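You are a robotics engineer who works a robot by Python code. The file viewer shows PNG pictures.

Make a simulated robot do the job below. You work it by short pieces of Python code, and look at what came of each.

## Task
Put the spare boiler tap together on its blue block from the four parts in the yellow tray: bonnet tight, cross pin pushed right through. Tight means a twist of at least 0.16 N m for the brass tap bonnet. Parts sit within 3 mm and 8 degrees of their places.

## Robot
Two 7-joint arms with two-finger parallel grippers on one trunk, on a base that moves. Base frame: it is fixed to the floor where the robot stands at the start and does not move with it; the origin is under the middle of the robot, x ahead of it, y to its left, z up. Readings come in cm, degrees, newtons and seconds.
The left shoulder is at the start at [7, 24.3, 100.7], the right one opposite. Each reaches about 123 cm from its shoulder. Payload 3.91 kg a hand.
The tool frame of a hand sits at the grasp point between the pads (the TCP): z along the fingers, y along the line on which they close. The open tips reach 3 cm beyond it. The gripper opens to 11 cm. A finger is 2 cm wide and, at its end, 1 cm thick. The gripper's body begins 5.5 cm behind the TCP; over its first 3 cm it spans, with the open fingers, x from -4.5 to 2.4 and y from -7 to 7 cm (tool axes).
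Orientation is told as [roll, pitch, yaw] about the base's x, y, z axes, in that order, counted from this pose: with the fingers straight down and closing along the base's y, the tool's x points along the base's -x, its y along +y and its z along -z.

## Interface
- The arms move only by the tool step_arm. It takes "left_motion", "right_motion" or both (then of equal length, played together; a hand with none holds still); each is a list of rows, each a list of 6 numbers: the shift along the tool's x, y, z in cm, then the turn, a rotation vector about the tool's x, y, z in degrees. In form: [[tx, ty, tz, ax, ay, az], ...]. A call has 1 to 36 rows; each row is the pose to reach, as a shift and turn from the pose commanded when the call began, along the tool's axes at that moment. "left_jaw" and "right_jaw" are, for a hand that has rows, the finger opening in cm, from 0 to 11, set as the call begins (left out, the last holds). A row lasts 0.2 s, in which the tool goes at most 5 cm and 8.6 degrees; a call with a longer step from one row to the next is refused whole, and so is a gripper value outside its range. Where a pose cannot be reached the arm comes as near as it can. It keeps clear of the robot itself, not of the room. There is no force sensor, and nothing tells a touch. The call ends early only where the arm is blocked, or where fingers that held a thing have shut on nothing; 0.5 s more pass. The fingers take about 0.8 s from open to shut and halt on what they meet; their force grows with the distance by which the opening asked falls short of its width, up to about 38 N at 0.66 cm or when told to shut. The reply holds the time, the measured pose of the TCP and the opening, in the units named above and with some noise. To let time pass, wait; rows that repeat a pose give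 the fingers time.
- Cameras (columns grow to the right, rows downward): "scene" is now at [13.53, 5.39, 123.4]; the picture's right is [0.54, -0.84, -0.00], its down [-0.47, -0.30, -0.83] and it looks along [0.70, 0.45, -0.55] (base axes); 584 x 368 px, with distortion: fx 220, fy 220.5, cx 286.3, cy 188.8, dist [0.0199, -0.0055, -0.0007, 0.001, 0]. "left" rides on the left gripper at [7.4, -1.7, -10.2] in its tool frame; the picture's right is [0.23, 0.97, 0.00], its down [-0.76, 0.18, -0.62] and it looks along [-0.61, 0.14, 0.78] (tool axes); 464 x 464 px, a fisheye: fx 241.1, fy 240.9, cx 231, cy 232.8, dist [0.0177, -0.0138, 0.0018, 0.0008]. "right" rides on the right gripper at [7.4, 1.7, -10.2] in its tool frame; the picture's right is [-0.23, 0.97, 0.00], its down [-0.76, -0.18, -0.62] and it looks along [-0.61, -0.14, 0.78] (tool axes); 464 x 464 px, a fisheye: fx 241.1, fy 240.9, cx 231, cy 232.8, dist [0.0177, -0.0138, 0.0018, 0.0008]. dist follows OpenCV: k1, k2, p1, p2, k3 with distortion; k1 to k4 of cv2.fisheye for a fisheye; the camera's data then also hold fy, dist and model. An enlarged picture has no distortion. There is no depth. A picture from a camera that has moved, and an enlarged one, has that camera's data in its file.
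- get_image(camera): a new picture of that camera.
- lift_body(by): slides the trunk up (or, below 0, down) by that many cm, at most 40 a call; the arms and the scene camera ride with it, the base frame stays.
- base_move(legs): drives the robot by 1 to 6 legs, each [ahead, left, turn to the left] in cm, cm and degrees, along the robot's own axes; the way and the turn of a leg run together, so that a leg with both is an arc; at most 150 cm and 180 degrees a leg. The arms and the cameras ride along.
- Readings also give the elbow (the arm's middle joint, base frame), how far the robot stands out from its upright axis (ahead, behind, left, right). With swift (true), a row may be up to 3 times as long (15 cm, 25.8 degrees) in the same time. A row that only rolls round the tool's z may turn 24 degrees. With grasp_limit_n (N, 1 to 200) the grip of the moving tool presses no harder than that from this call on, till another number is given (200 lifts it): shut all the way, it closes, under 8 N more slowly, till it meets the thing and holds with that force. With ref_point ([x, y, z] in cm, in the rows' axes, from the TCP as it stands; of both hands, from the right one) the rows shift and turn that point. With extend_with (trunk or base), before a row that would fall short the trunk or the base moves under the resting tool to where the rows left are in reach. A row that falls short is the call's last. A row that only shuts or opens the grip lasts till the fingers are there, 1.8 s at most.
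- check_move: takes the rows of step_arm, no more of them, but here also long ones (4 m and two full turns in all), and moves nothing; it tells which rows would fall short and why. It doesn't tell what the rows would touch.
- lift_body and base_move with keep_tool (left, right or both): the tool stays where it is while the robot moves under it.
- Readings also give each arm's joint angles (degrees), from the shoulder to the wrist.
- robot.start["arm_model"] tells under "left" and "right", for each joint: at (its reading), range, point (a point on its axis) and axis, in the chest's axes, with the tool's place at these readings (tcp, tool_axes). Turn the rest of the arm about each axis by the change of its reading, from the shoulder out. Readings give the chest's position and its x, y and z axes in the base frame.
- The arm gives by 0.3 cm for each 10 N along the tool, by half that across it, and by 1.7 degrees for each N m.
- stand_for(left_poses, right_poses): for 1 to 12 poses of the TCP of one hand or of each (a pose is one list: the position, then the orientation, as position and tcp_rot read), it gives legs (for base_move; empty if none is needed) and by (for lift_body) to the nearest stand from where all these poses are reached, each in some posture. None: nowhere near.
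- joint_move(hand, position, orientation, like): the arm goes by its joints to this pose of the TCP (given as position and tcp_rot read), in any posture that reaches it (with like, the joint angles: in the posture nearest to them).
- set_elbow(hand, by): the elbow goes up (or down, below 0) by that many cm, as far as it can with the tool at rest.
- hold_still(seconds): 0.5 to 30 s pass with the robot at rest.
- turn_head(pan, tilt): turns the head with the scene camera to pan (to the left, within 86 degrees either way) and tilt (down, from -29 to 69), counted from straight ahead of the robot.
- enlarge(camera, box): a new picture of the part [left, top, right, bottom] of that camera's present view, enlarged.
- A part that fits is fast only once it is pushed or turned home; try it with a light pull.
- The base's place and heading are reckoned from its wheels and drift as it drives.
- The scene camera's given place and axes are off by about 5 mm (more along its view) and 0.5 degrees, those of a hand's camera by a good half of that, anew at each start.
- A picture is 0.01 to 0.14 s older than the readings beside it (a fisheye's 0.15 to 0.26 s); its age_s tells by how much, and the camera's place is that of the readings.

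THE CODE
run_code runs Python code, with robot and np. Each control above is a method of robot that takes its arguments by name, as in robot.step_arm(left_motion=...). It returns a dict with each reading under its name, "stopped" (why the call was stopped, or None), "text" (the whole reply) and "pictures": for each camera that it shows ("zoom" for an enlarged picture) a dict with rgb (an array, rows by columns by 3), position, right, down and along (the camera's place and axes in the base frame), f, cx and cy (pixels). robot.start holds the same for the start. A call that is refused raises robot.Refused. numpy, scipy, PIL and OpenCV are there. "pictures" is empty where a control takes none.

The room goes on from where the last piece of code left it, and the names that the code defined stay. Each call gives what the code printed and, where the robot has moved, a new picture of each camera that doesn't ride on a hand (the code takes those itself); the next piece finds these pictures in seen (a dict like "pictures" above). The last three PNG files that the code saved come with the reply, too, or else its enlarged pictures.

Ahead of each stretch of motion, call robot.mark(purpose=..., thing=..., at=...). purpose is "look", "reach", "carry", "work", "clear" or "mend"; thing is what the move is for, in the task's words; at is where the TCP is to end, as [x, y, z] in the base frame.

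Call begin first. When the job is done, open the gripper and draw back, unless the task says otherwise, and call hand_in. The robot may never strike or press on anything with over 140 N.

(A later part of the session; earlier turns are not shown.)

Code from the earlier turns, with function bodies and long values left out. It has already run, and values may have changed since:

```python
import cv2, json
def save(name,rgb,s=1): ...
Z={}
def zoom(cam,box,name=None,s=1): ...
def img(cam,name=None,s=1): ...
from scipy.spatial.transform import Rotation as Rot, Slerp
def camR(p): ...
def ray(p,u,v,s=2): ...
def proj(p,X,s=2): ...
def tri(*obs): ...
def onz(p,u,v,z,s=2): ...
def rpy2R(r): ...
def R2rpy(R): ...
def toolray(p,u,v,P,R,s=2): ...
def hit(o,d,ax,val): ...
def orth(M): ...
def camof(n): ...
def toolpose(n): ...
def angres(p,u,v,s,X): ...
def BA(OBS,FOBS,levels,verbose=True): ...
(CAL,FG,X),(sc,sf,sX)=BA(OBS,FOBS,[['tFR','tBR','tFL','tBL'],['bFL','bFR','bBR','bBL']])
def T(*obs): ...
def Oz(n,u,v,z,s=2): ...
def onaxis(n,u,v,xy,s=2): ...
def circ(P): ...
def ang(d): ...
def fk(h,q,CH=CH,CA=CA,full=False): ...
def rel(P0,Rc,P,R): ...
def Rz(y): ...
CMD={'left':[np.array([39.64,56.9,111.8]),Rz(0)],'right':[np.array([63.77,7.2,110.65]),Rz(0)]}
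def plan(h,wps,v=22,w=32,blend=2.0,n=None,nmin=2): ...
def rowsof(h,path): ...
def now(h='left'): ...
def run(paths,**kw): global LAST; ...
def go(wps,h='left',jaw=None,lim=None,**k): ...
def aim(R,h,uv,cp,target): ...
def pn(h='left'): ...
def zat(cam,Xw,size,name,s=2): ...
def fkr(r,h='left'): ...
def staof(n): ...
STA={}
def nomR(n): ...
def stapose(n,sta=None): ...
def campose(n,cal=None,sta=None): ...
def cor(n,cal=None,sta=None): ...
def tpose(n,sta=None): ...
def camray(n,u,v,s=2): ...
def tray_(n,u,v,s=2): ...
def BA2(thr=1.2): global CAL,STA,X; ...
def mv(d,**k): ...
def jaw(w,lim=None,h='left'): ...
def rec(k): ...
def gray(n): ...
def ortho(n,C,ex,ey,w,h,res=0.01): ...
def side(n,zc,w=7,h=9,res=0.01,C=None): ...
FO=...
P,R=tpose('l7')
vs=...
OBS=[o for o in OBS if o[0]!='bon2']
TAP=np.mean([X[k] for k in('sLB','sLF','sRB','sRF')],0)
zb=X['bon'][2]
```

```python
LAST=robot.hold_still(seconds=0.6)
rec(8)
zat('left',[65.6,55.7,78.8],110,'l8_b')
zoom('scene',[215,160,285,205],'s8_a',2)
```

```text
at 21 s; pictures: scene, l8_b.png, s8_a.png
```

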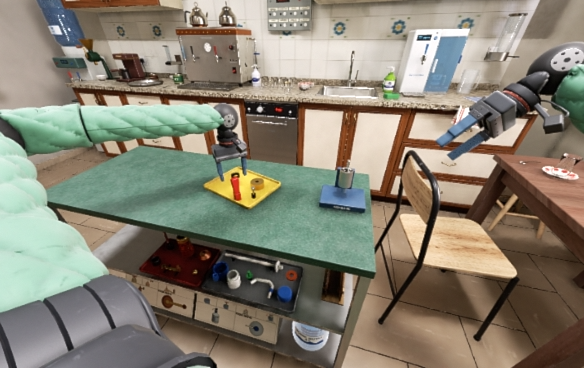

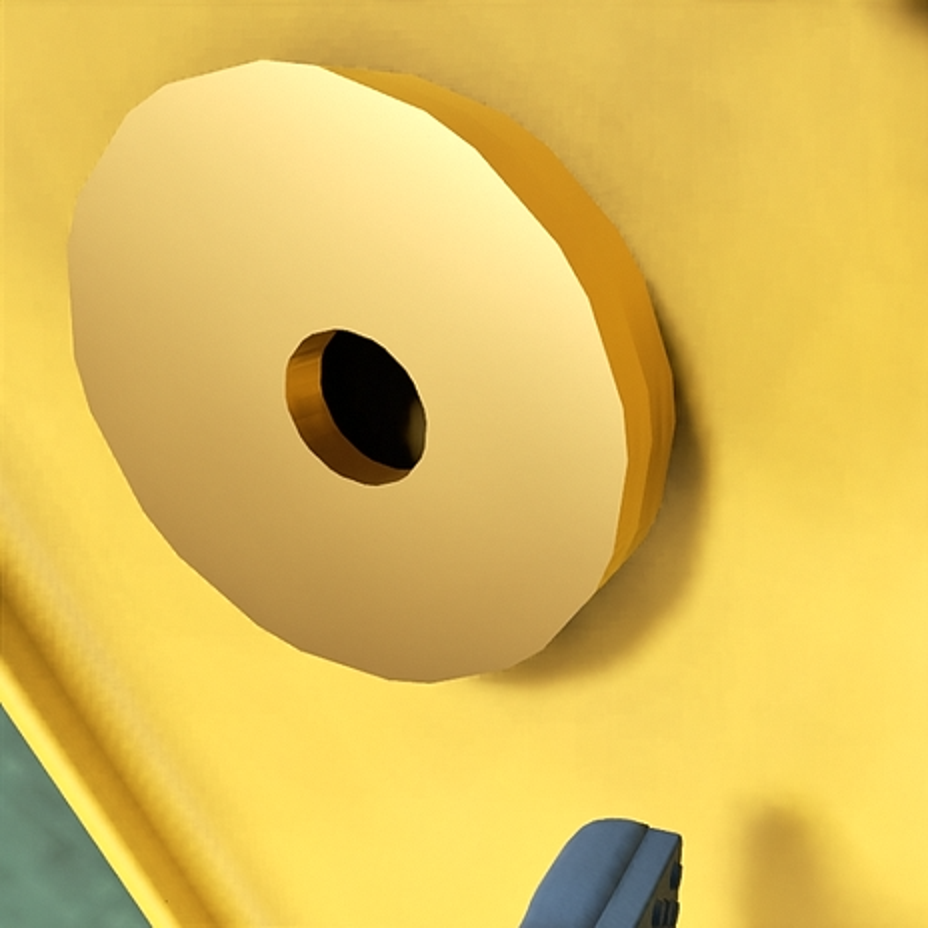

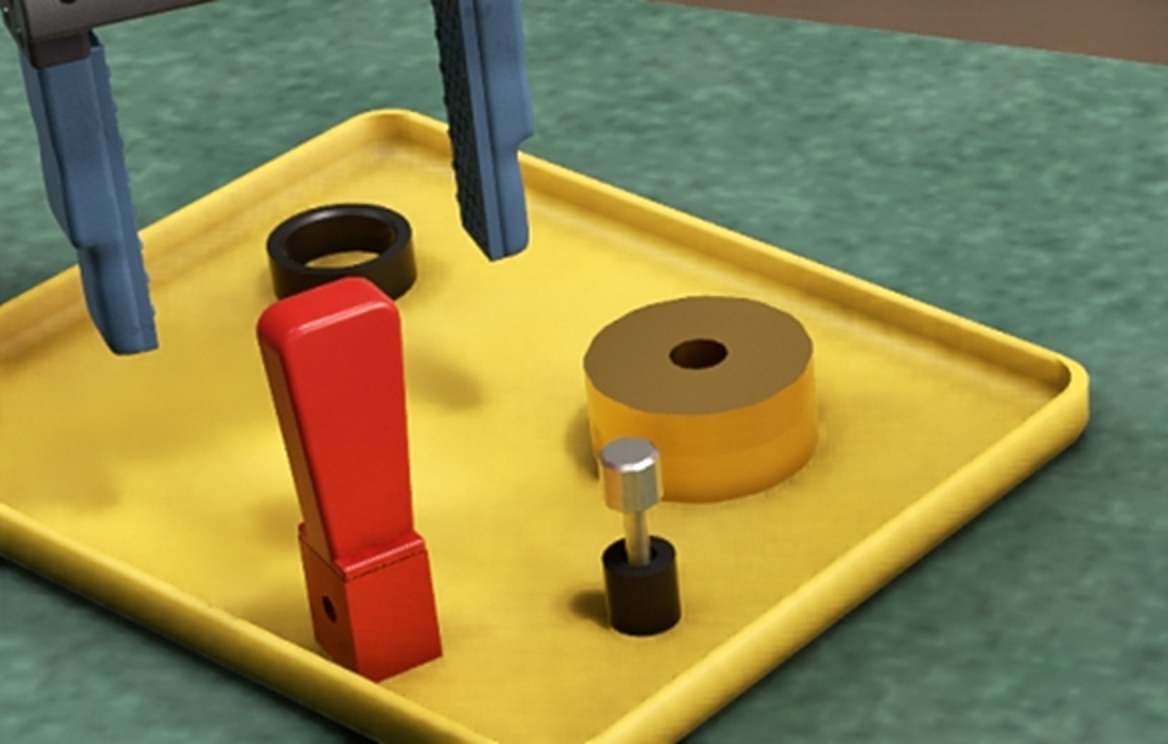

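```python
def same(n,ref):
    "picture n was taken from the same true pose as ref"
    o,R=stapose(ref); STA[staof(n)]=np.r_[o-Z[n]['position'],Rot.from_matrix(R@nomR(n).T).as_rotvec(degrees=True)]
same('l8_b','l7_b'); same('s8_a','s7_a')
print(Oz('l8_b',356,409,zb),Oz('s8_a',698,353,zb))
vs=[(263,59),(319,65),(423,110),(476,147),(558,245),(588,296),(623,402),(627,454),(614,549),(598,588),(546,648),(510,668),(432,683),(388,679),(303,652),(259,626),(180,558),(146,513),(91,410),(74,356),(67,254),(80,200),(128,112),(166,84)]
cb,e=circ([Oz('l8_b',u,v,zb) for u,v in vs]);print(cb,e)
a=np.array([ang(Oz('l8_b',u,v,zb)[:2]-cb[:2]) for u,v in vs]);print(a%30)
print('rim inner far',[Oz('s8_a',u,v,77.6) for u,v in[(700,228),(1000,338)]],'right',[Oz('s8_a',u,v,77.6) for u,v in[(1000,440),(800,600)]])
P,R=tpose('l7');print(P,R2rpy(R),CMD['left'][0])
```

```text
[66.794 53.944 78.804] [66.879 53.966 78.804]
[66.785 53.949  2.641] 0.02039354787548886
[15.6   5.28 16.16  5.76 15.64  6.04 16.75  6.85 16.52  6.69 16.63  5.98 15.96  5.55 16.04  5.8  16.19  6.06 15.52  5.63 16.95  6.03 15.59  5.74]
rim inner far [array([73.007, 59.029, 77.6  ]), array([72.778, 49.63 , 77.6  ])] right [array([69.139, 47.049, 77.6  ]), array([61.69 , 47.028, 77.6  ])]
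[61.706 60.755 84.034] [ 0.018  0.194 62.181] [61.844 60.976 83.8  ]
at 21 s; pictures: none, as the robot has not moved
```

```python
robot.mark(purpose='reach',thing='brass tap bonnet',at=[66.79,53.95,79.9])
off=CMD['left'][0]-P
b=np.array([cb[0],cb[1],0])+off
go([(b+[0,0,83.8],Rz(55.9)),(b+[0,0,79.95],None)],v=10,blend=0.7)
rec(9)
zoom('left',[160,125,300,265],'l9_a',2)
zat('scene',[66.8,54,79],50,'s9_a')
```

```text
left cmd [66.924 54.17  79.716] [ 0.   0.  55.9] | cam [66.904 53.986 79.833] [-0.11   0.185 56.028] | read [66.91, 53.93, 79.75] [0.2, 0.3, 56.0] w 7.56 q [-38.0, 112.2, 24.7, 109.8, 101.7, -69.8, 85.6]
at 23 s; pictures: scene, l9_a.png, s9_a.png
```

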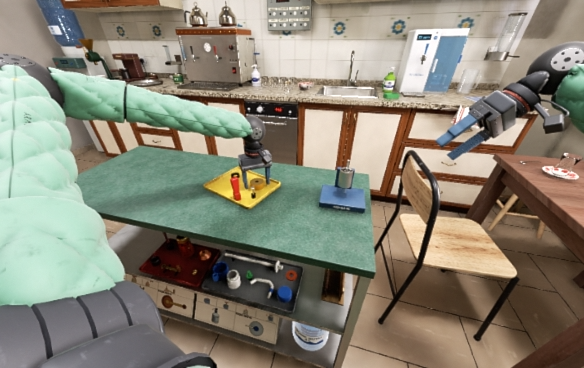

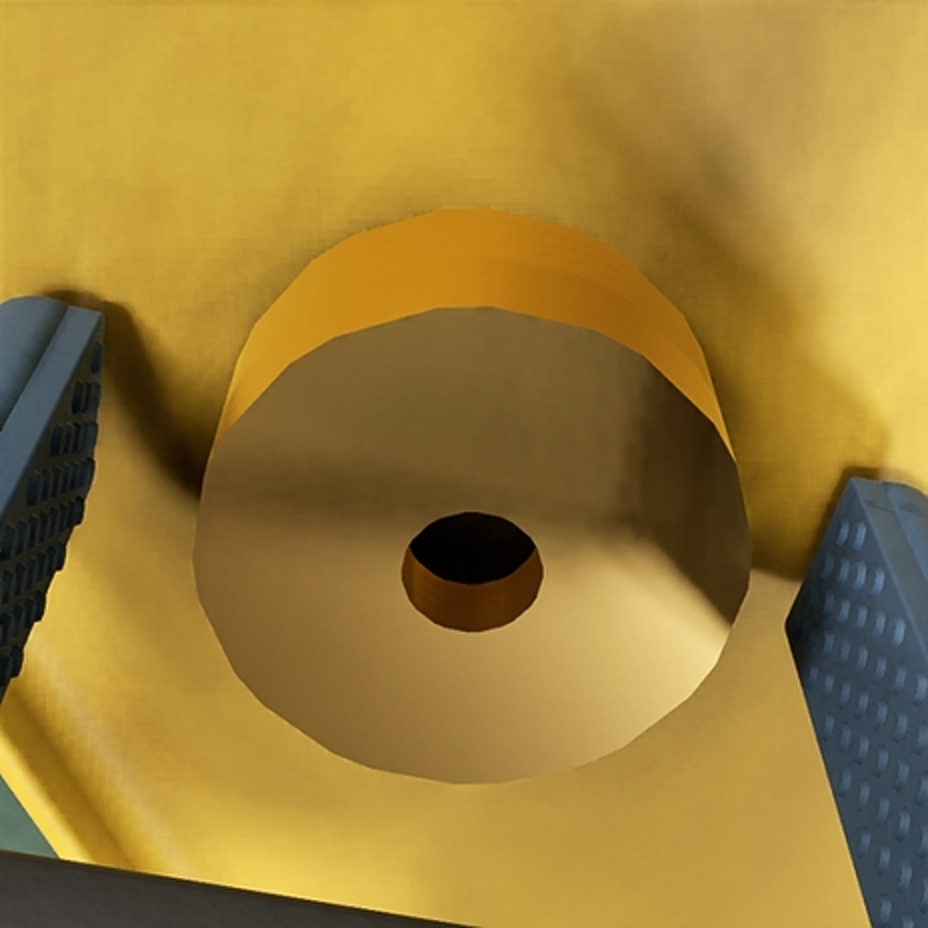

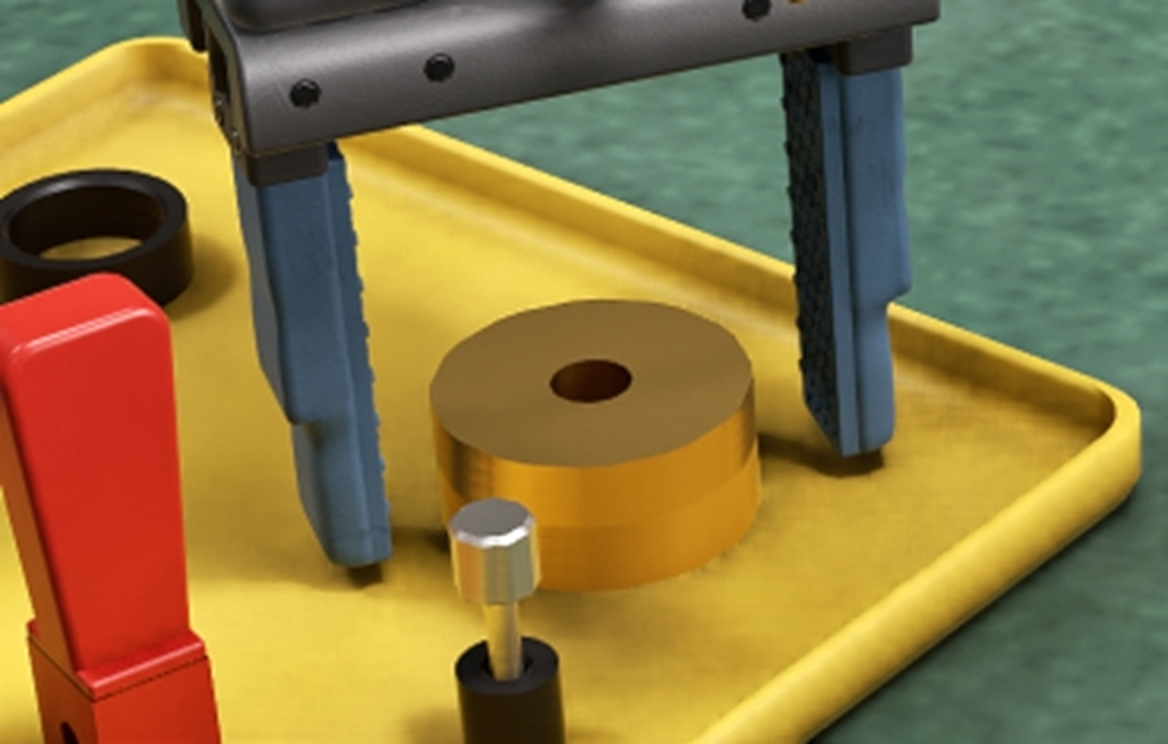

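```python
vs=[(437,308),(489,307),(597,330),(645,357),(715,424),(737,467),(751,551),(747,592),(717,662),(692,697),(623,748),(583,767),(497,783),(452,783),(367,768),(329,751),(257,701),(233,669),(199,598),(193,557),(210,465),(295,361),(337,337)]
for z in(0.8,1.0,1.2): print(z,circ([hit(*tray_('l9_a',u,v),2,z) for u,v in vs]))
P,R=tpose('l9');print(P,R.T@(np.array([cb[0],cb[1],zb])-P))
```

```text
0.8 (array([ 0.282, -0.035,  2.536]), np.float64(0.021419072891272428))
1.0 (array([ 0.156, -0.005,  2.581]), np.float64(0.021803985422434113))
1.2 (array([0.03 , 0.024, 2.627]), np.float64(0.022188897960952136))
[66.904 53.986 79.833] [0.093 0.079 1.029]
at 23 s; pictures: none, as the robot has not moved
```

```python
OBS+=[('bon3','l8_b',356,411),('bon3','s8_a',698,353),('bon3','l9_a',472.5,571.5),('bon3','s9_a',590.5,381),('pin','s9_a',493,519),('pin','s8_a',628,453),('hc2','s8_a',442,657),('ring','s9_a',89,213)]
uv=proj(cor('l8_b'),[cb[0],cb[1],zb])[0];print(uv)
P,R=tpose('l9');uv9=proj(cor('l9_a'),P+R@[0.03,0.024,1.2])[0];print(uv9)
OBS=[o for o in OBS if o[:2] not in[('bon3','l8_b'),('bon3','l9_a')]]+[('bon3','l8_b',*uv),('bon3','l9_a',*uv9)]
FO+=[('l9',(.98,3.84,3.01),'s9_a',391,558),('l9',(.98,-3.84,3.01),'s9_a',843,457),('l8',(.98,3.84,3.01),'s8_a',158,349),('l8',(.98,-3.84,3.01),'s8_a',492,261),('l7',(.98,3.84,3.01),'s7_a',158,349),('l7',(.98,-3.84,3.01),'s7_a',492,261)]
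BA2()
TAP=np.mean([X[k] for k in('sLB','sLF','sRB','sRF')],0)
P,R=tpose('l9');print(P,R2rpy(R),R.T@(X['bon3']-P),X['bon3'],X['hc2'],TAP,CAL)
```

```text
[357.04  409.319]
[472.53  574.574]
('tFR', 'r1') [0.996 1.392]
r0 (-0.98, 5.56, 3.01) r_f2 [ 0.3   -1.426]
cost 32.028488983192 227
[66.89  54.006 79.833] [ 0.01   0.228 56.017] [0.114 0.008 1.061] [66.818 53.913 78.773] [57.087 53.278 76.413] [75.926 23.03  88.727] {'left': array([-0.012,  0.181,  0.027,  0.047, -0.095, -0.196]), 'right': array([ 0.187,  0.056, -0.44 ,  0.056, -0.077, -0.177]), 'scene': array([-0.565,  0.473, -0.672, -0.181, -0.384, -0.251])}
at 23 s; pictures: none, as the robot has not moved
```

```python
c=CMD['left'][0]+CMD['left'][1]@[0.11,0,0]
run({'left':[(c,CMD['left'][1])]},left_jaw=5.8)
jaw(0,lim=20)
rec(10)
zoom('left',[160,125,300,265],'l10_a',2)
zat('scene',TAP+[0,0,1.5],48,'s10_a')
zat('right',TAP+[0,0,1.5],60,'r10_a')
```

```text
left cmd [66.862 54.079 79.716] [ 0.   0.  55.9] | cam [66.756 53.91  79.842] [-0.162  0.182 55.995] | read [66.73, 53.89, 79.72] [-0.1, 0.1, 56.1] w 5.97 q [-37.8, 112.1, 24.7, 110.0, 101.5, -69.8, 85.8]
left cmd [66.862 54.079 79.716] [ 0.   0.  55.9] | cam [66.831 54.041 80.03 ] [-0.156  0.428 56.154] | read [66.68, 53.9, 79.84] [-0.1, 0.3, 56.0] w 5.08 q [-37.9, 112.0, 24.7, 109.9, 101.7, -69.8, 85.5]
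at 25 s; pictures: scene, l10_a.png, s10_a.png, r10_a.png
```

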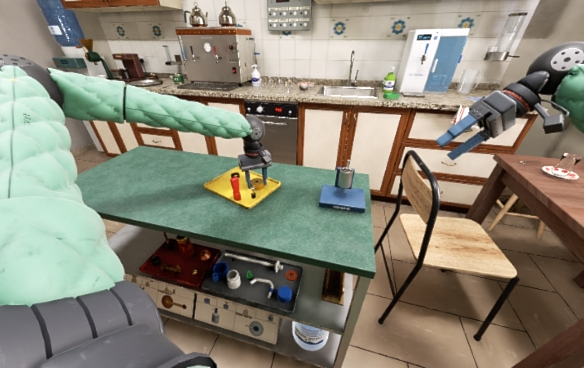

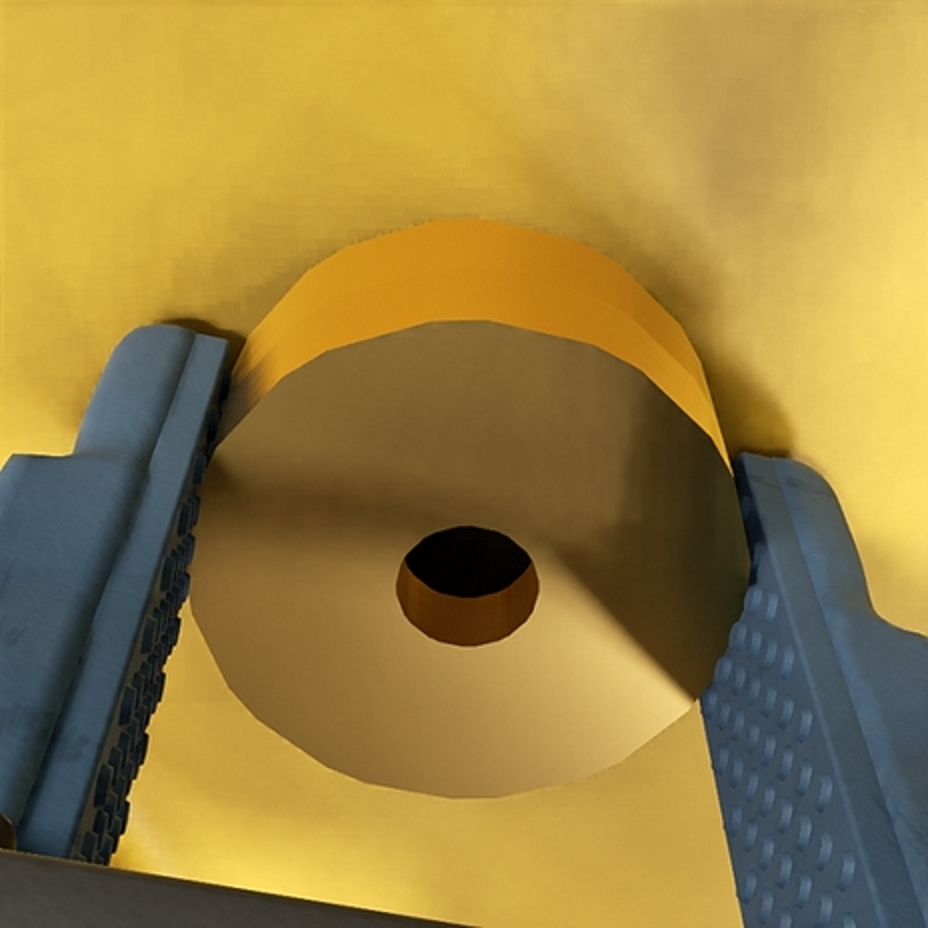

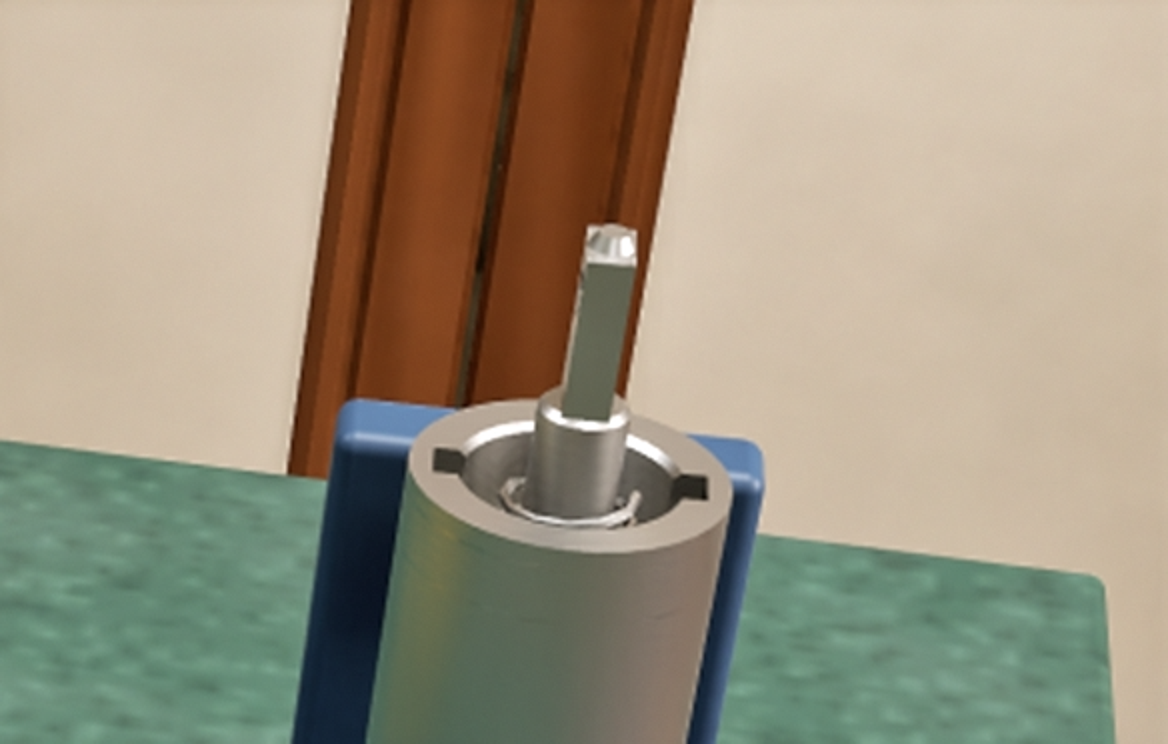

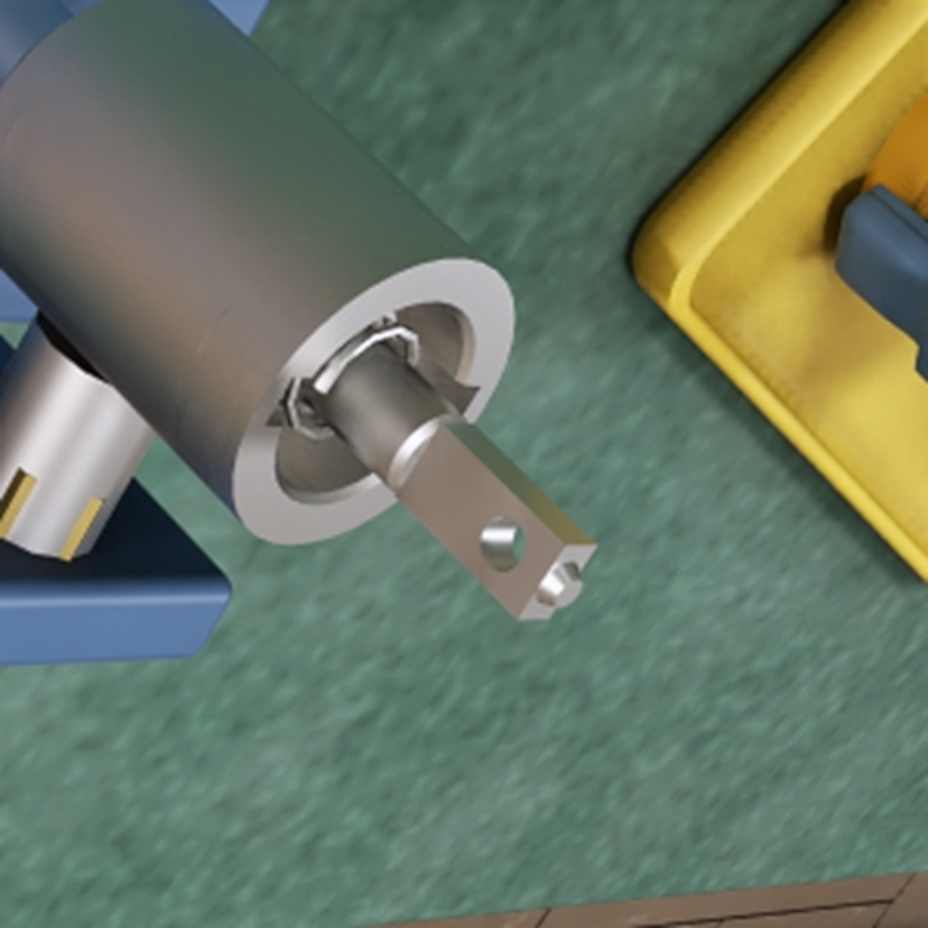

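```python
robot.mark(purpose='carry',thing='brass tap bonnet',at=[75.92,23.03,91.5])
c=CMD['left'][0]
wps=[(c+[0,0,6],None),([71,42,99],Rz(88)),([76.12,23.24,99.5],Rz(110)),([76.12,23.24,96.1],None)]
pl=plan('left',wps,v=20,blend=1.8)
ck=robot.check_move(left_motion=rowsof('left',pl))['text'];print(ck,len(pl))
if ck.startswith('every'):
    run({'left':pl})
    rec(11)
    zoom('left',[160,100,300,240],'l11_a',2)
    zat('scene',TAP+[0,0,2.5],54,'s11_a')
    zat('right',TAP+[0,0,3],80,'r11_a')
```

```text
every row is in reach 17
left cmd [76.12 23.24 96.1 ] [  0.   0. 110.] | cam [75.97  22.947 96.267] [  0.052  -0.045 109.877] | read [76.01, 22.98, 96.26] [0.2, 0.0, 109.9] w 5.08 q [-44.0, 142.3, 43.9, 104.5, 121.9, -70.4, 156.4]
at 29 s; pictures: scene, l11_a.png, s11_a.png, r11_a.png
```

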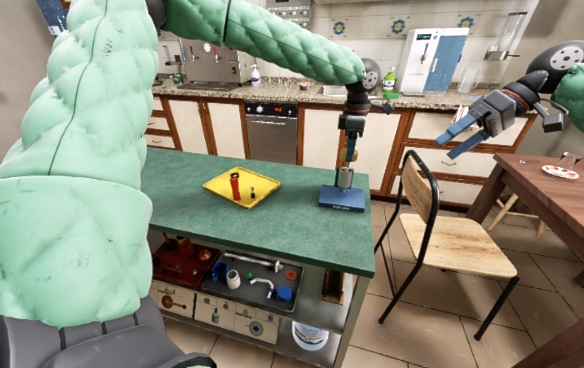

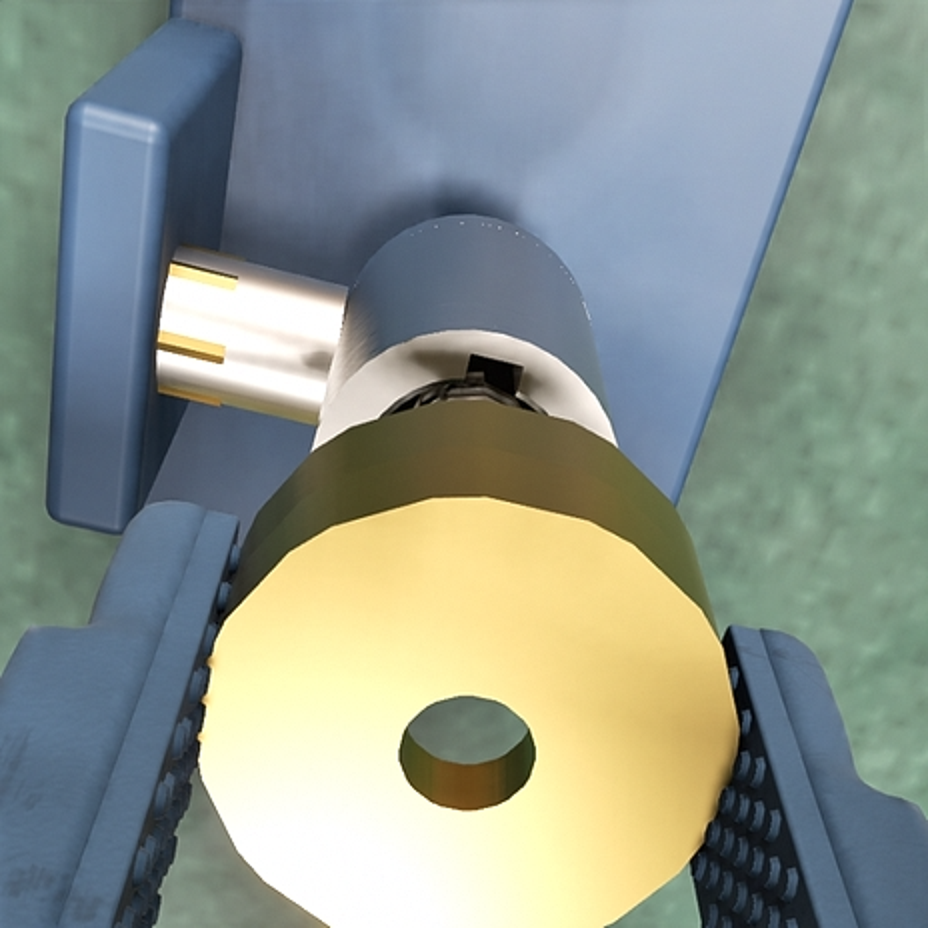

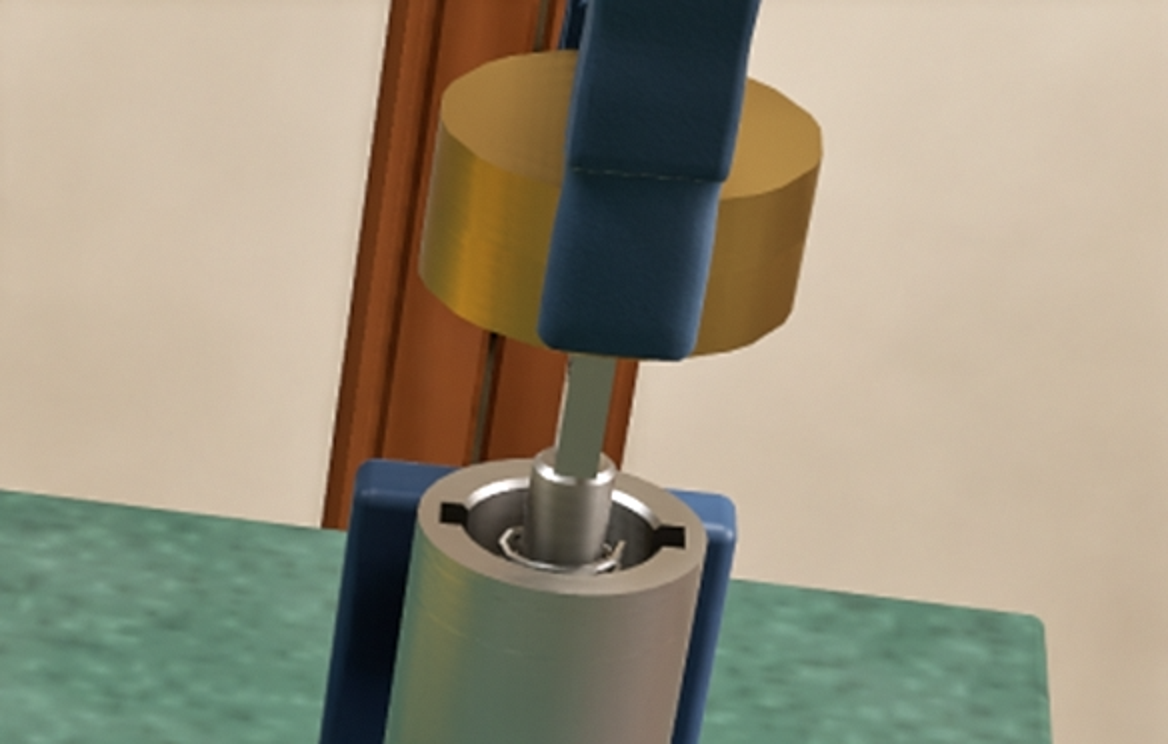

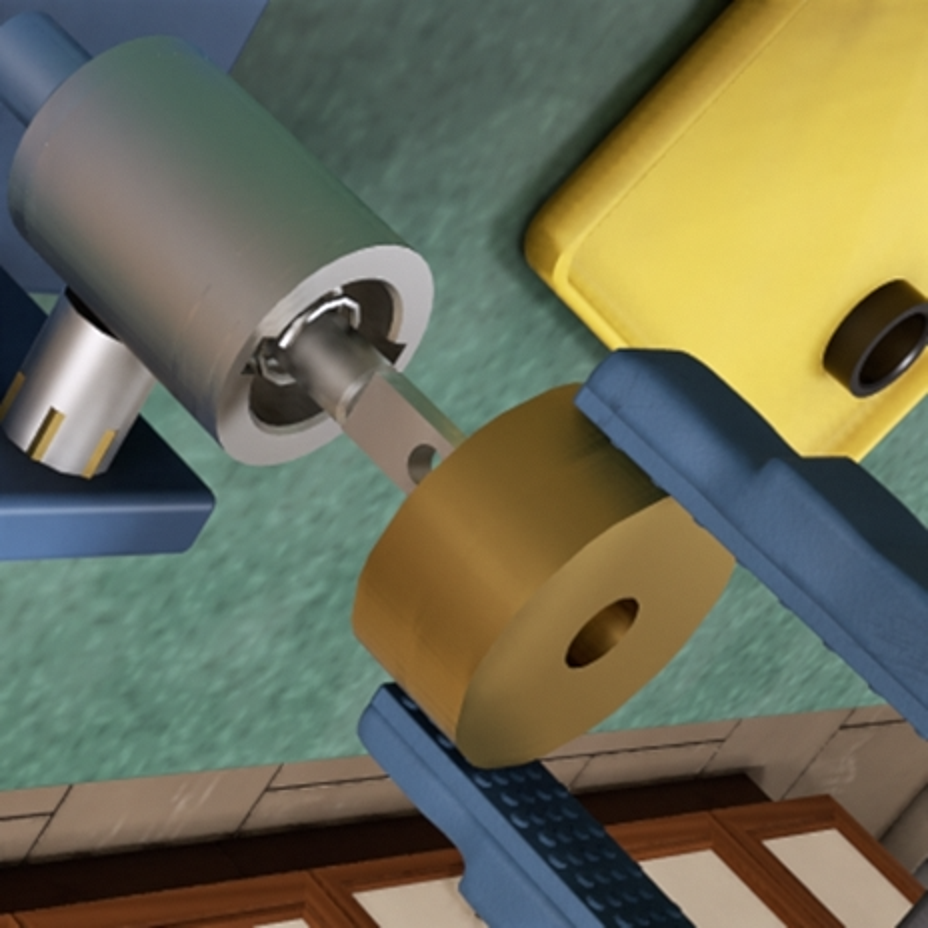

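```python
OBS+=[('sLB','s10_a',436,448),('sLF','s10_a',433,471),('sRB','s10_a',708,476),('sRF','s10_a',708,499),
('sLF','r10_a',480,387),('sRB','r10_a',265,424),('stemT','s10_a',613,232),('stemT','r10_a',568,593),
('sLB','s11_a',443,502),('sLF','s11_a',440,522),('sRB','s11_a',685,527),('sRF','s11_a',685,548),
('sLF','r11_a',406,344),('sRB','r11_a',241,372),('sRB','l11_a',471,353),('sRF','l11_a',524,366),
('pR','l11_a',154,130),('pR','s_body',800,187),('pR','r1_blk',497,816),
('bon11','r11_a',602,633),('bon11','l11_a',467,755)]
OBS=[o for o in OBS if o[0]!='pR']
FO+=[('l11',(.98,2.60,3.01),'r11_a',574,403),('l11',(.98,-2.60,3.01),'r11_a',371,702)]
BA2()
TAP=np.mean([X[k] for k in('sLB','sLF','sRB','sRF')],0)
P,R=tpose('l11');print(P,R2rpy(R),R.T@(X['bon11']-P),X['bon11'],X['stemT'],TAP)
print('scene',[onaxis('s11_a',u,v,TAP) for u,v in[(417,515),(707,540),(386,735),(668,735),(441,110),(822,150),(420,255),(795,295),(530,490),(611,495)]])
print('right',[onaxis('r11_a',u,v,TAP) for u,v in[(226,450),(423,259),(20,231),(184,48),(602,633),(360,636),(464,757),(333,420),(383,353)]])
print('left',[onaxis('l11_a',u,v,TAP) for u,v in[(313,445),(616,440),(467,755)]])
save('cmp.png',np.hstack([side('s11_a',90,7,14,.015),side('r11_a',90,7,14,.015)]))
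```

```text
('tFR', 'r1') [1.009 1.433]
('sRB', 'r11_a') [-1.319  0.884]
r0 (-0.98, 5.56, 3.01) r_f2 [ 0.393 -1.32 ]
l11 (0.98, 2.6, 3.01) r11_a [-0.362  1.601]
l11 (0.98, -2.6, 3.01) r11_a [ 3.299 -3.54 ]
cost 49.66262059218611 267
[75.972 22.92  96.341] [  0.135  -0.046 109.862] [-0.141  0.012  1.216] [75.91  23.048 95.125] [75.901 23.017 92.274] [75.941 23.046 88.709]
scene [(np.float64(88.58), 2.112), (np.float64(88.81), -2.073), (np.float64(84.72), 2.093), (np.float64(85.43), -2.033), (np.float64(95.08), 2.6), (np.float64(95.14), -2.637), (np.float64(92.81), 2.605), (np.float64(92.9), -2.646), (np.float64(89.21), 0.545), (np.float64(89.31), -0.614)]
right [(np.float64(88.68), -2.04), (np.float64(88.79), 2.091), (np.float64(82.97), -2.033), (np.float64(82.8), 1.91), (np.float64(95.13), 0.041), (np.float64(92.58), -2.479), (np.float64(95.1), -2.57), (np.float64(89.59), -0.559), (np.float64(89.38), 0.677)]
left [(np.float64(88.66), -2.107), (np.float64(88.38), 2.083), (np.float64(95.15), 0.024)]
at 29 s; pictures: cmp.png
```

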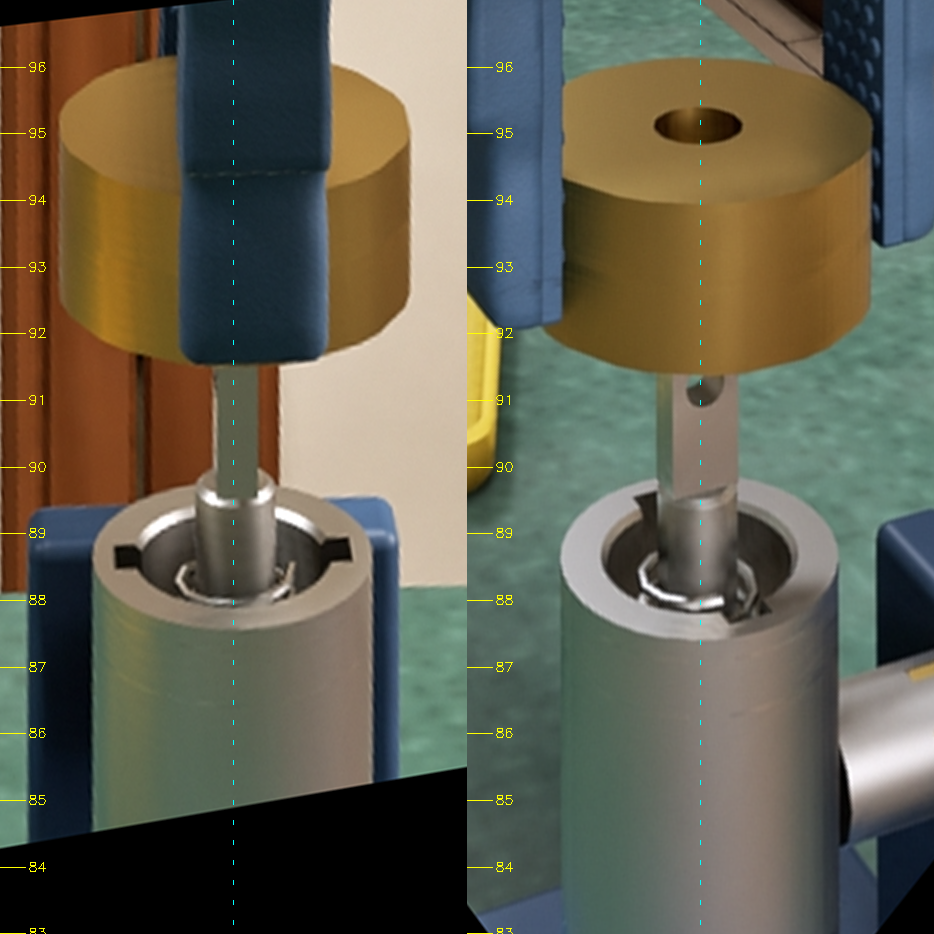

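```python
FO=FO[:-2]
def views(k,zc=90.5,lbox=[160,115,300,255],w=7,h=9,res=.0125,show=True):
    rec(k)
    Z['l%d_a'%k]=zoom('left',lbox)
    for cam,n,sz in(('scene','s%d_a'%k,48),('right','r%d_a'%k,72)):
        Z[n]=robot.get_image(camera=cam)['pictures'][cam]
        u,v=proj(cor(n),[TAP[0],TAP[1],zc],1)[0]; hh=sz/2; hv=hh*(372/584 if cam=='scene' else 1)
        Z[n]=zoom(cam,[u-hh,v-hv,u+hh,v+hv])
    if show:
        save('l%d_a.png'%k,Z['l%d_a'%k]['rgb'],2)
        save('side%d.png'%k,np.hstack([side('s%d_a'%k,zc,w,h,res),side('r%d_a'%k,zc,w,h,res)]))
mv([0.01,0.01,-3.5],v=3)
views(12)
```

```text
left cmd [76.13 23.25 92.6 ] [  0.   0. 110.] | cam [75.996 23.11  92.873] [  0.136   0.011 109.903] | read [76.05, 22.95, 92.67] [0.3, 0.0, 109.9] w 5.08 q [-45.7, 142.6, 42.6, 105.4, 120.3, -67.5, 157.2]
at 31 s; pictures: scene, l12_a.png, side12.png
```

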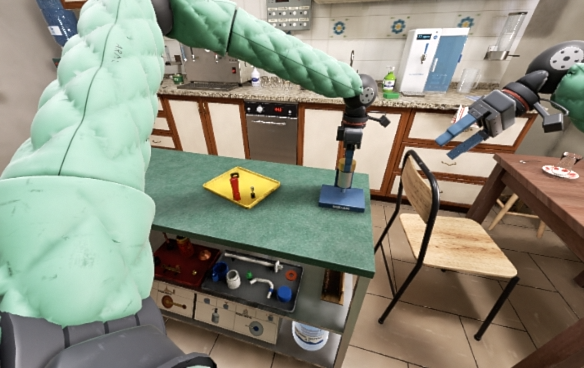

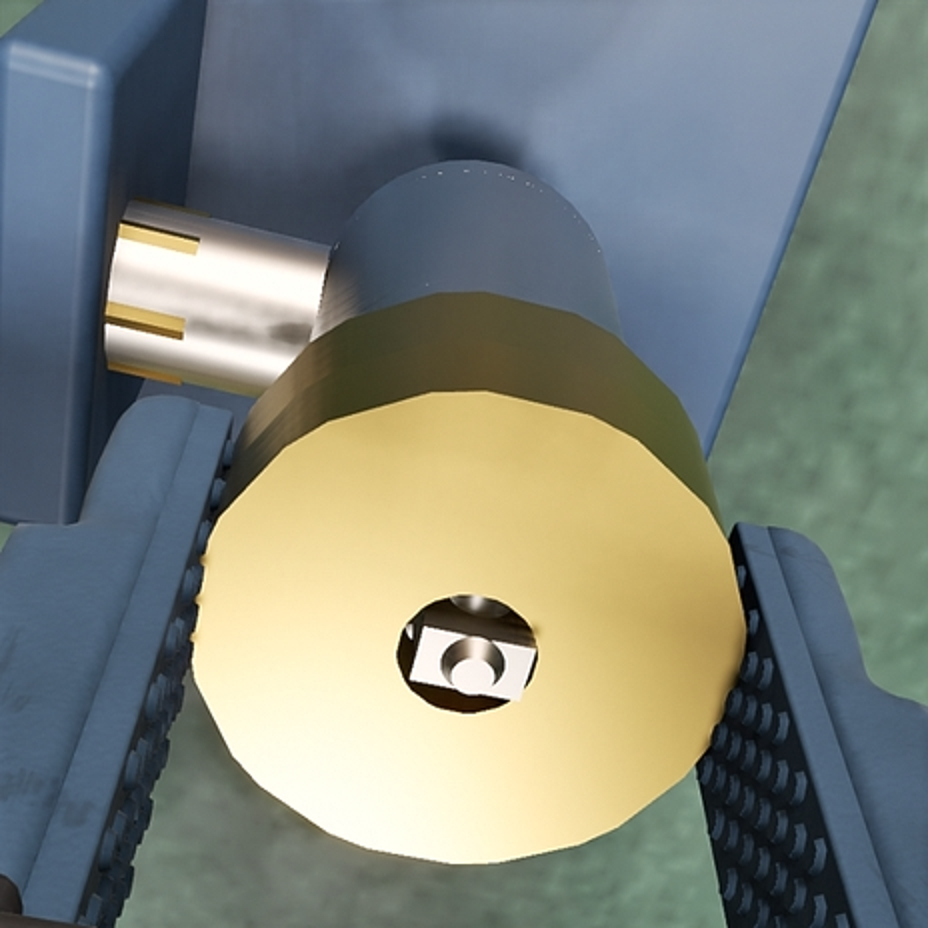

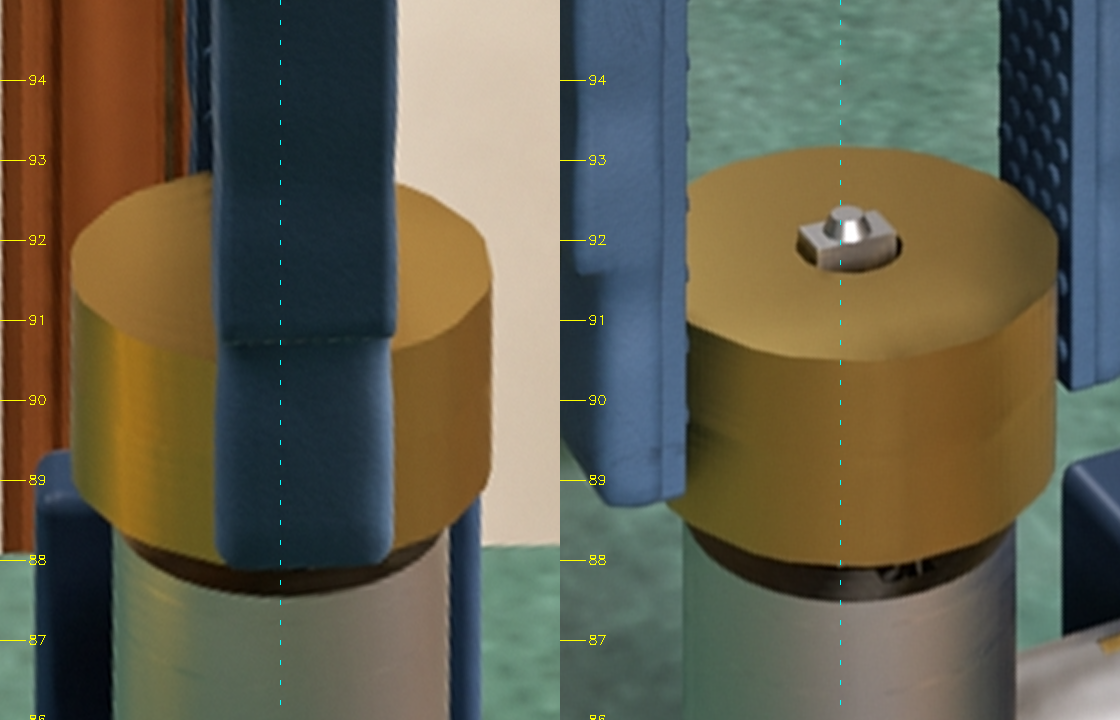

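```python
def plainside(n,zc,w,h,res,lat=0):
    d=TAP-np.array(Z[n]['position']);d[2]=0;d/=np.linalg.norm(d);ex=np.array([d[1],-d[0],0])
    return ortho(n,np.array([TAP[0],TAP[1],zc])+lat*ex,ex,[0,0,-1],w,h,res),ex
def grad(im):
    g=cv2.GaussianBlur(im.astype(np.float32),(0,0),2.5)
    return np.sqrt((cv2.Sobel(g,cv2.CV_32F,1,0)**2+cv2.Sobel(g,cv2.CV_32F,0,1)**2).sum(2))
REG={'scene':('s_body',82.7,8.5,6.0,0),'right':('r1_blk',83.0,9,6,1.8)}
def register(n):
    ref,zc,w,h,lat=REG[camof(n)]; res=.015; STA.pop(staof(n),None)
    a,ex=plainside(ref,zc,w-1.2,h-1.2,res,lat); b,_=plainside(n,zc,w,h,res,lat)
    m=cv2.matchTemplate(grad(b),grad(a),cv2.TM_CCOEFF_NORMED); _,sc,_,(x,y)=cv2.minMaxLoc(m)
    dx,dy=x*res-.6,y*res-.6
    STA[staof(n)]=np.r_[-dx*ex+[0,0,dy],0,0,0]; return round(sc,2),round(dx,3),round(dy,3)
def zq(cam,Xw,size,name):
    Z[name]=robot.get_image(camera=cam)['pictures'][cam]
    u,v=proj(cor(name),Xw,1)[0]; h=size/2; hv=h*(372/584 if cam=='scene' else 1)
    Z[name]=zoom(cam,[u-h,v-hv,u+h,v+hv])
def views(k,zc=90.5,lbox=[160,115,300,255],w=7,h=9,res=.0125,show=True):
    rec(k)
    Z['l%d_a'%k]=zoom('left',lbox)
    for cam,sz in(('scene',48),('right',72)):
        n=cam[0]+str(k); zq(cam,[TAP[0],TAP[1],83],sz*1.1,n+'_reg'); print(cam,register(n+'_reg'),end=' ')
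        zq(cam,[TAP[0],TAP[1],zc],sz,n+'_a')
    print()
    if show:
        save('l%d_a.png'%k,Z['l%d_a'%k]['rgb'],2)
        save('side%d.png'%k,np.hstack([side('s%d_a'%k,zc,w,h,res),side('r%d_a'%k,zc,w,h,res)]))
mv([-0.01,0.02,-1.6],v=1.8)
views(13)
```

```text
left cmd [76.12 23.27 91.  ] [  0.   0. 110.] | cam [75.895 23.132 91.718] [ -0.017   0.011 109.873] | read [75.94, 23.11, 91.69] [0.1, -0.2, 109.8] w 5.08 q [-46.3, 142.7, 42.0, 105.7, 119.6, -66.4, 157.5]
scene (0.91, 0.0, 0.0) right (0.9, 0.09, -0.18)
at 32 s; pictures: scene, l13_a.png, side13.png
```

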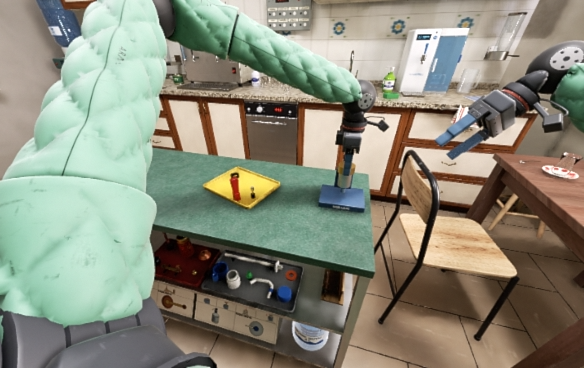

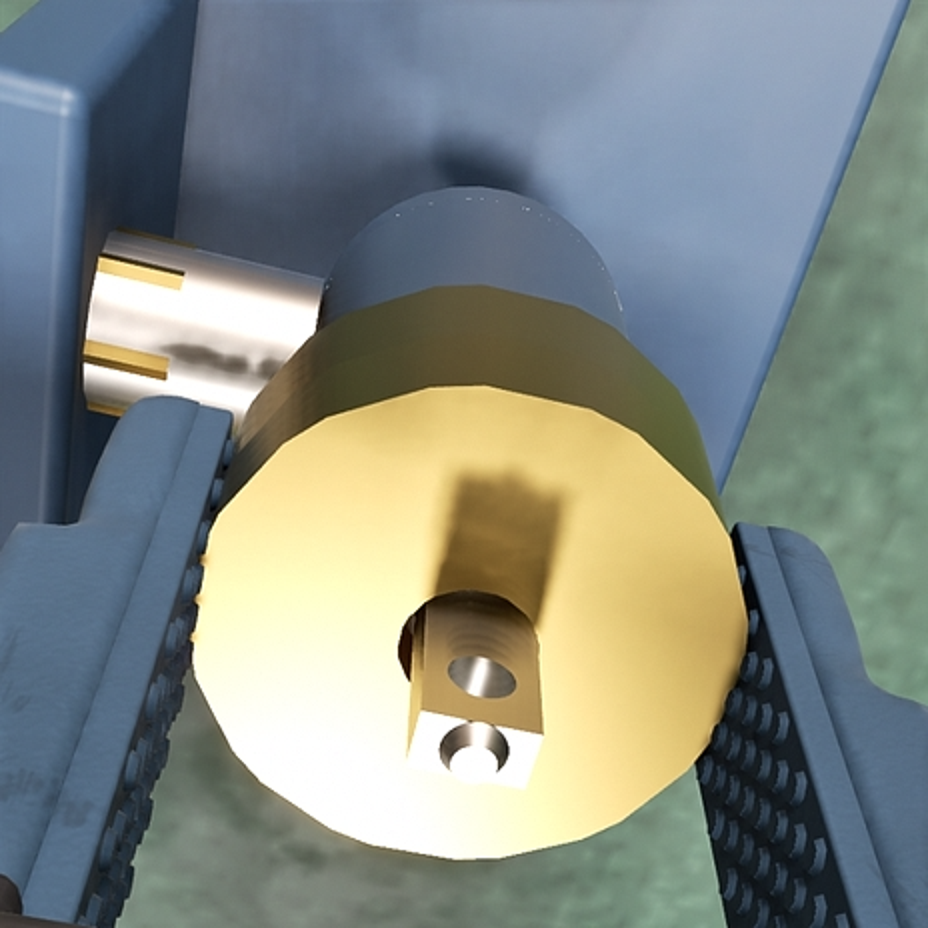

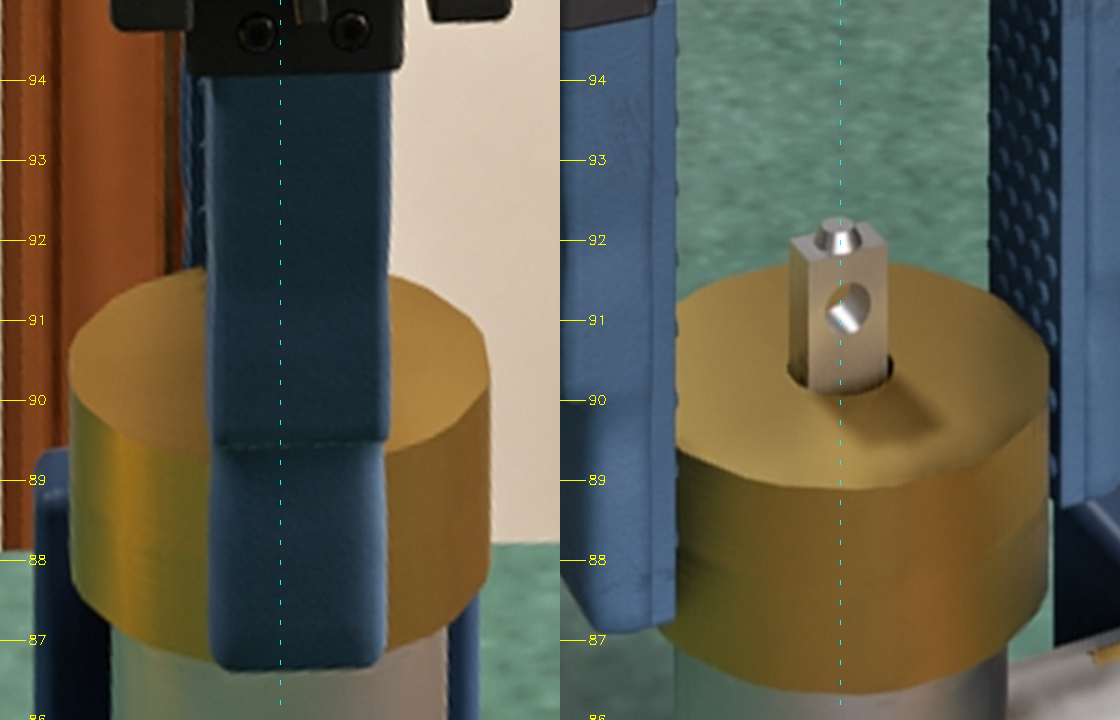

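```python
def twist(deg,dz=0,per=16,dxy=(0,0),**kw):
    "deg>0 clockwise from above"
    global LAST
    n=int(max(2,np.ceil(abs(deg)/per/0.8)))
    u=np.linspace(0,1,1001); vel=np.clip(np.minimum(u,1-u)/0.2,0,1); s=np.cumsum(vel); s/=s[-1]
    P,R=CMD['left']; d=R.T@np.array([dxy[0],dxy[1],dz])
    rows=[[float(x) for x in np.r_[d*f,0,0,deg*f]] for f in np.interp(np.arange(1,n+1)/n,u,s)]
    r=robot.step_arm(left_motion=rows,**kw); LAST=r
    CMD['left']=[P+R@d,R@Rot.from_euler('z',deg,degrees=True).as_matrix()]
    Pn,Rn=now(); print('cmd',CMD['left'][0],R2rpy(CMD['left'][1]),'| cam',Pn,R2rpy(Rn),'| read',r['left_position'],r['left_tcp_rot'],'w',r['left_width'],r['left_joint angles'],r['stopped'])
robot.mark(purpose='work',thing='brass tap bonnet',at=[75.93,23.05,91.2])
twist(180,dz=0.05,grasp_limit_n=12,left_jaw=0)
views(14)
```

```text
cmd [76.12 23.27 91.05] [  0.   0. -70.] | cam [75.914 23.026 91.501] [ -0.268  -0.07  -69.894] | read [75.93, 22.96, 91.51] [-0.1, -0.2, -69.9] w 5.09 [-56.0, 136.2, 56.4, 105.8, 110.9, -75.5, -17.5] None
scene (0.91, 0.0, 0.03) right (0.89, 0.135, -0.12)
at 35 s; pictures: scene, l14_a.png, side14.png
```

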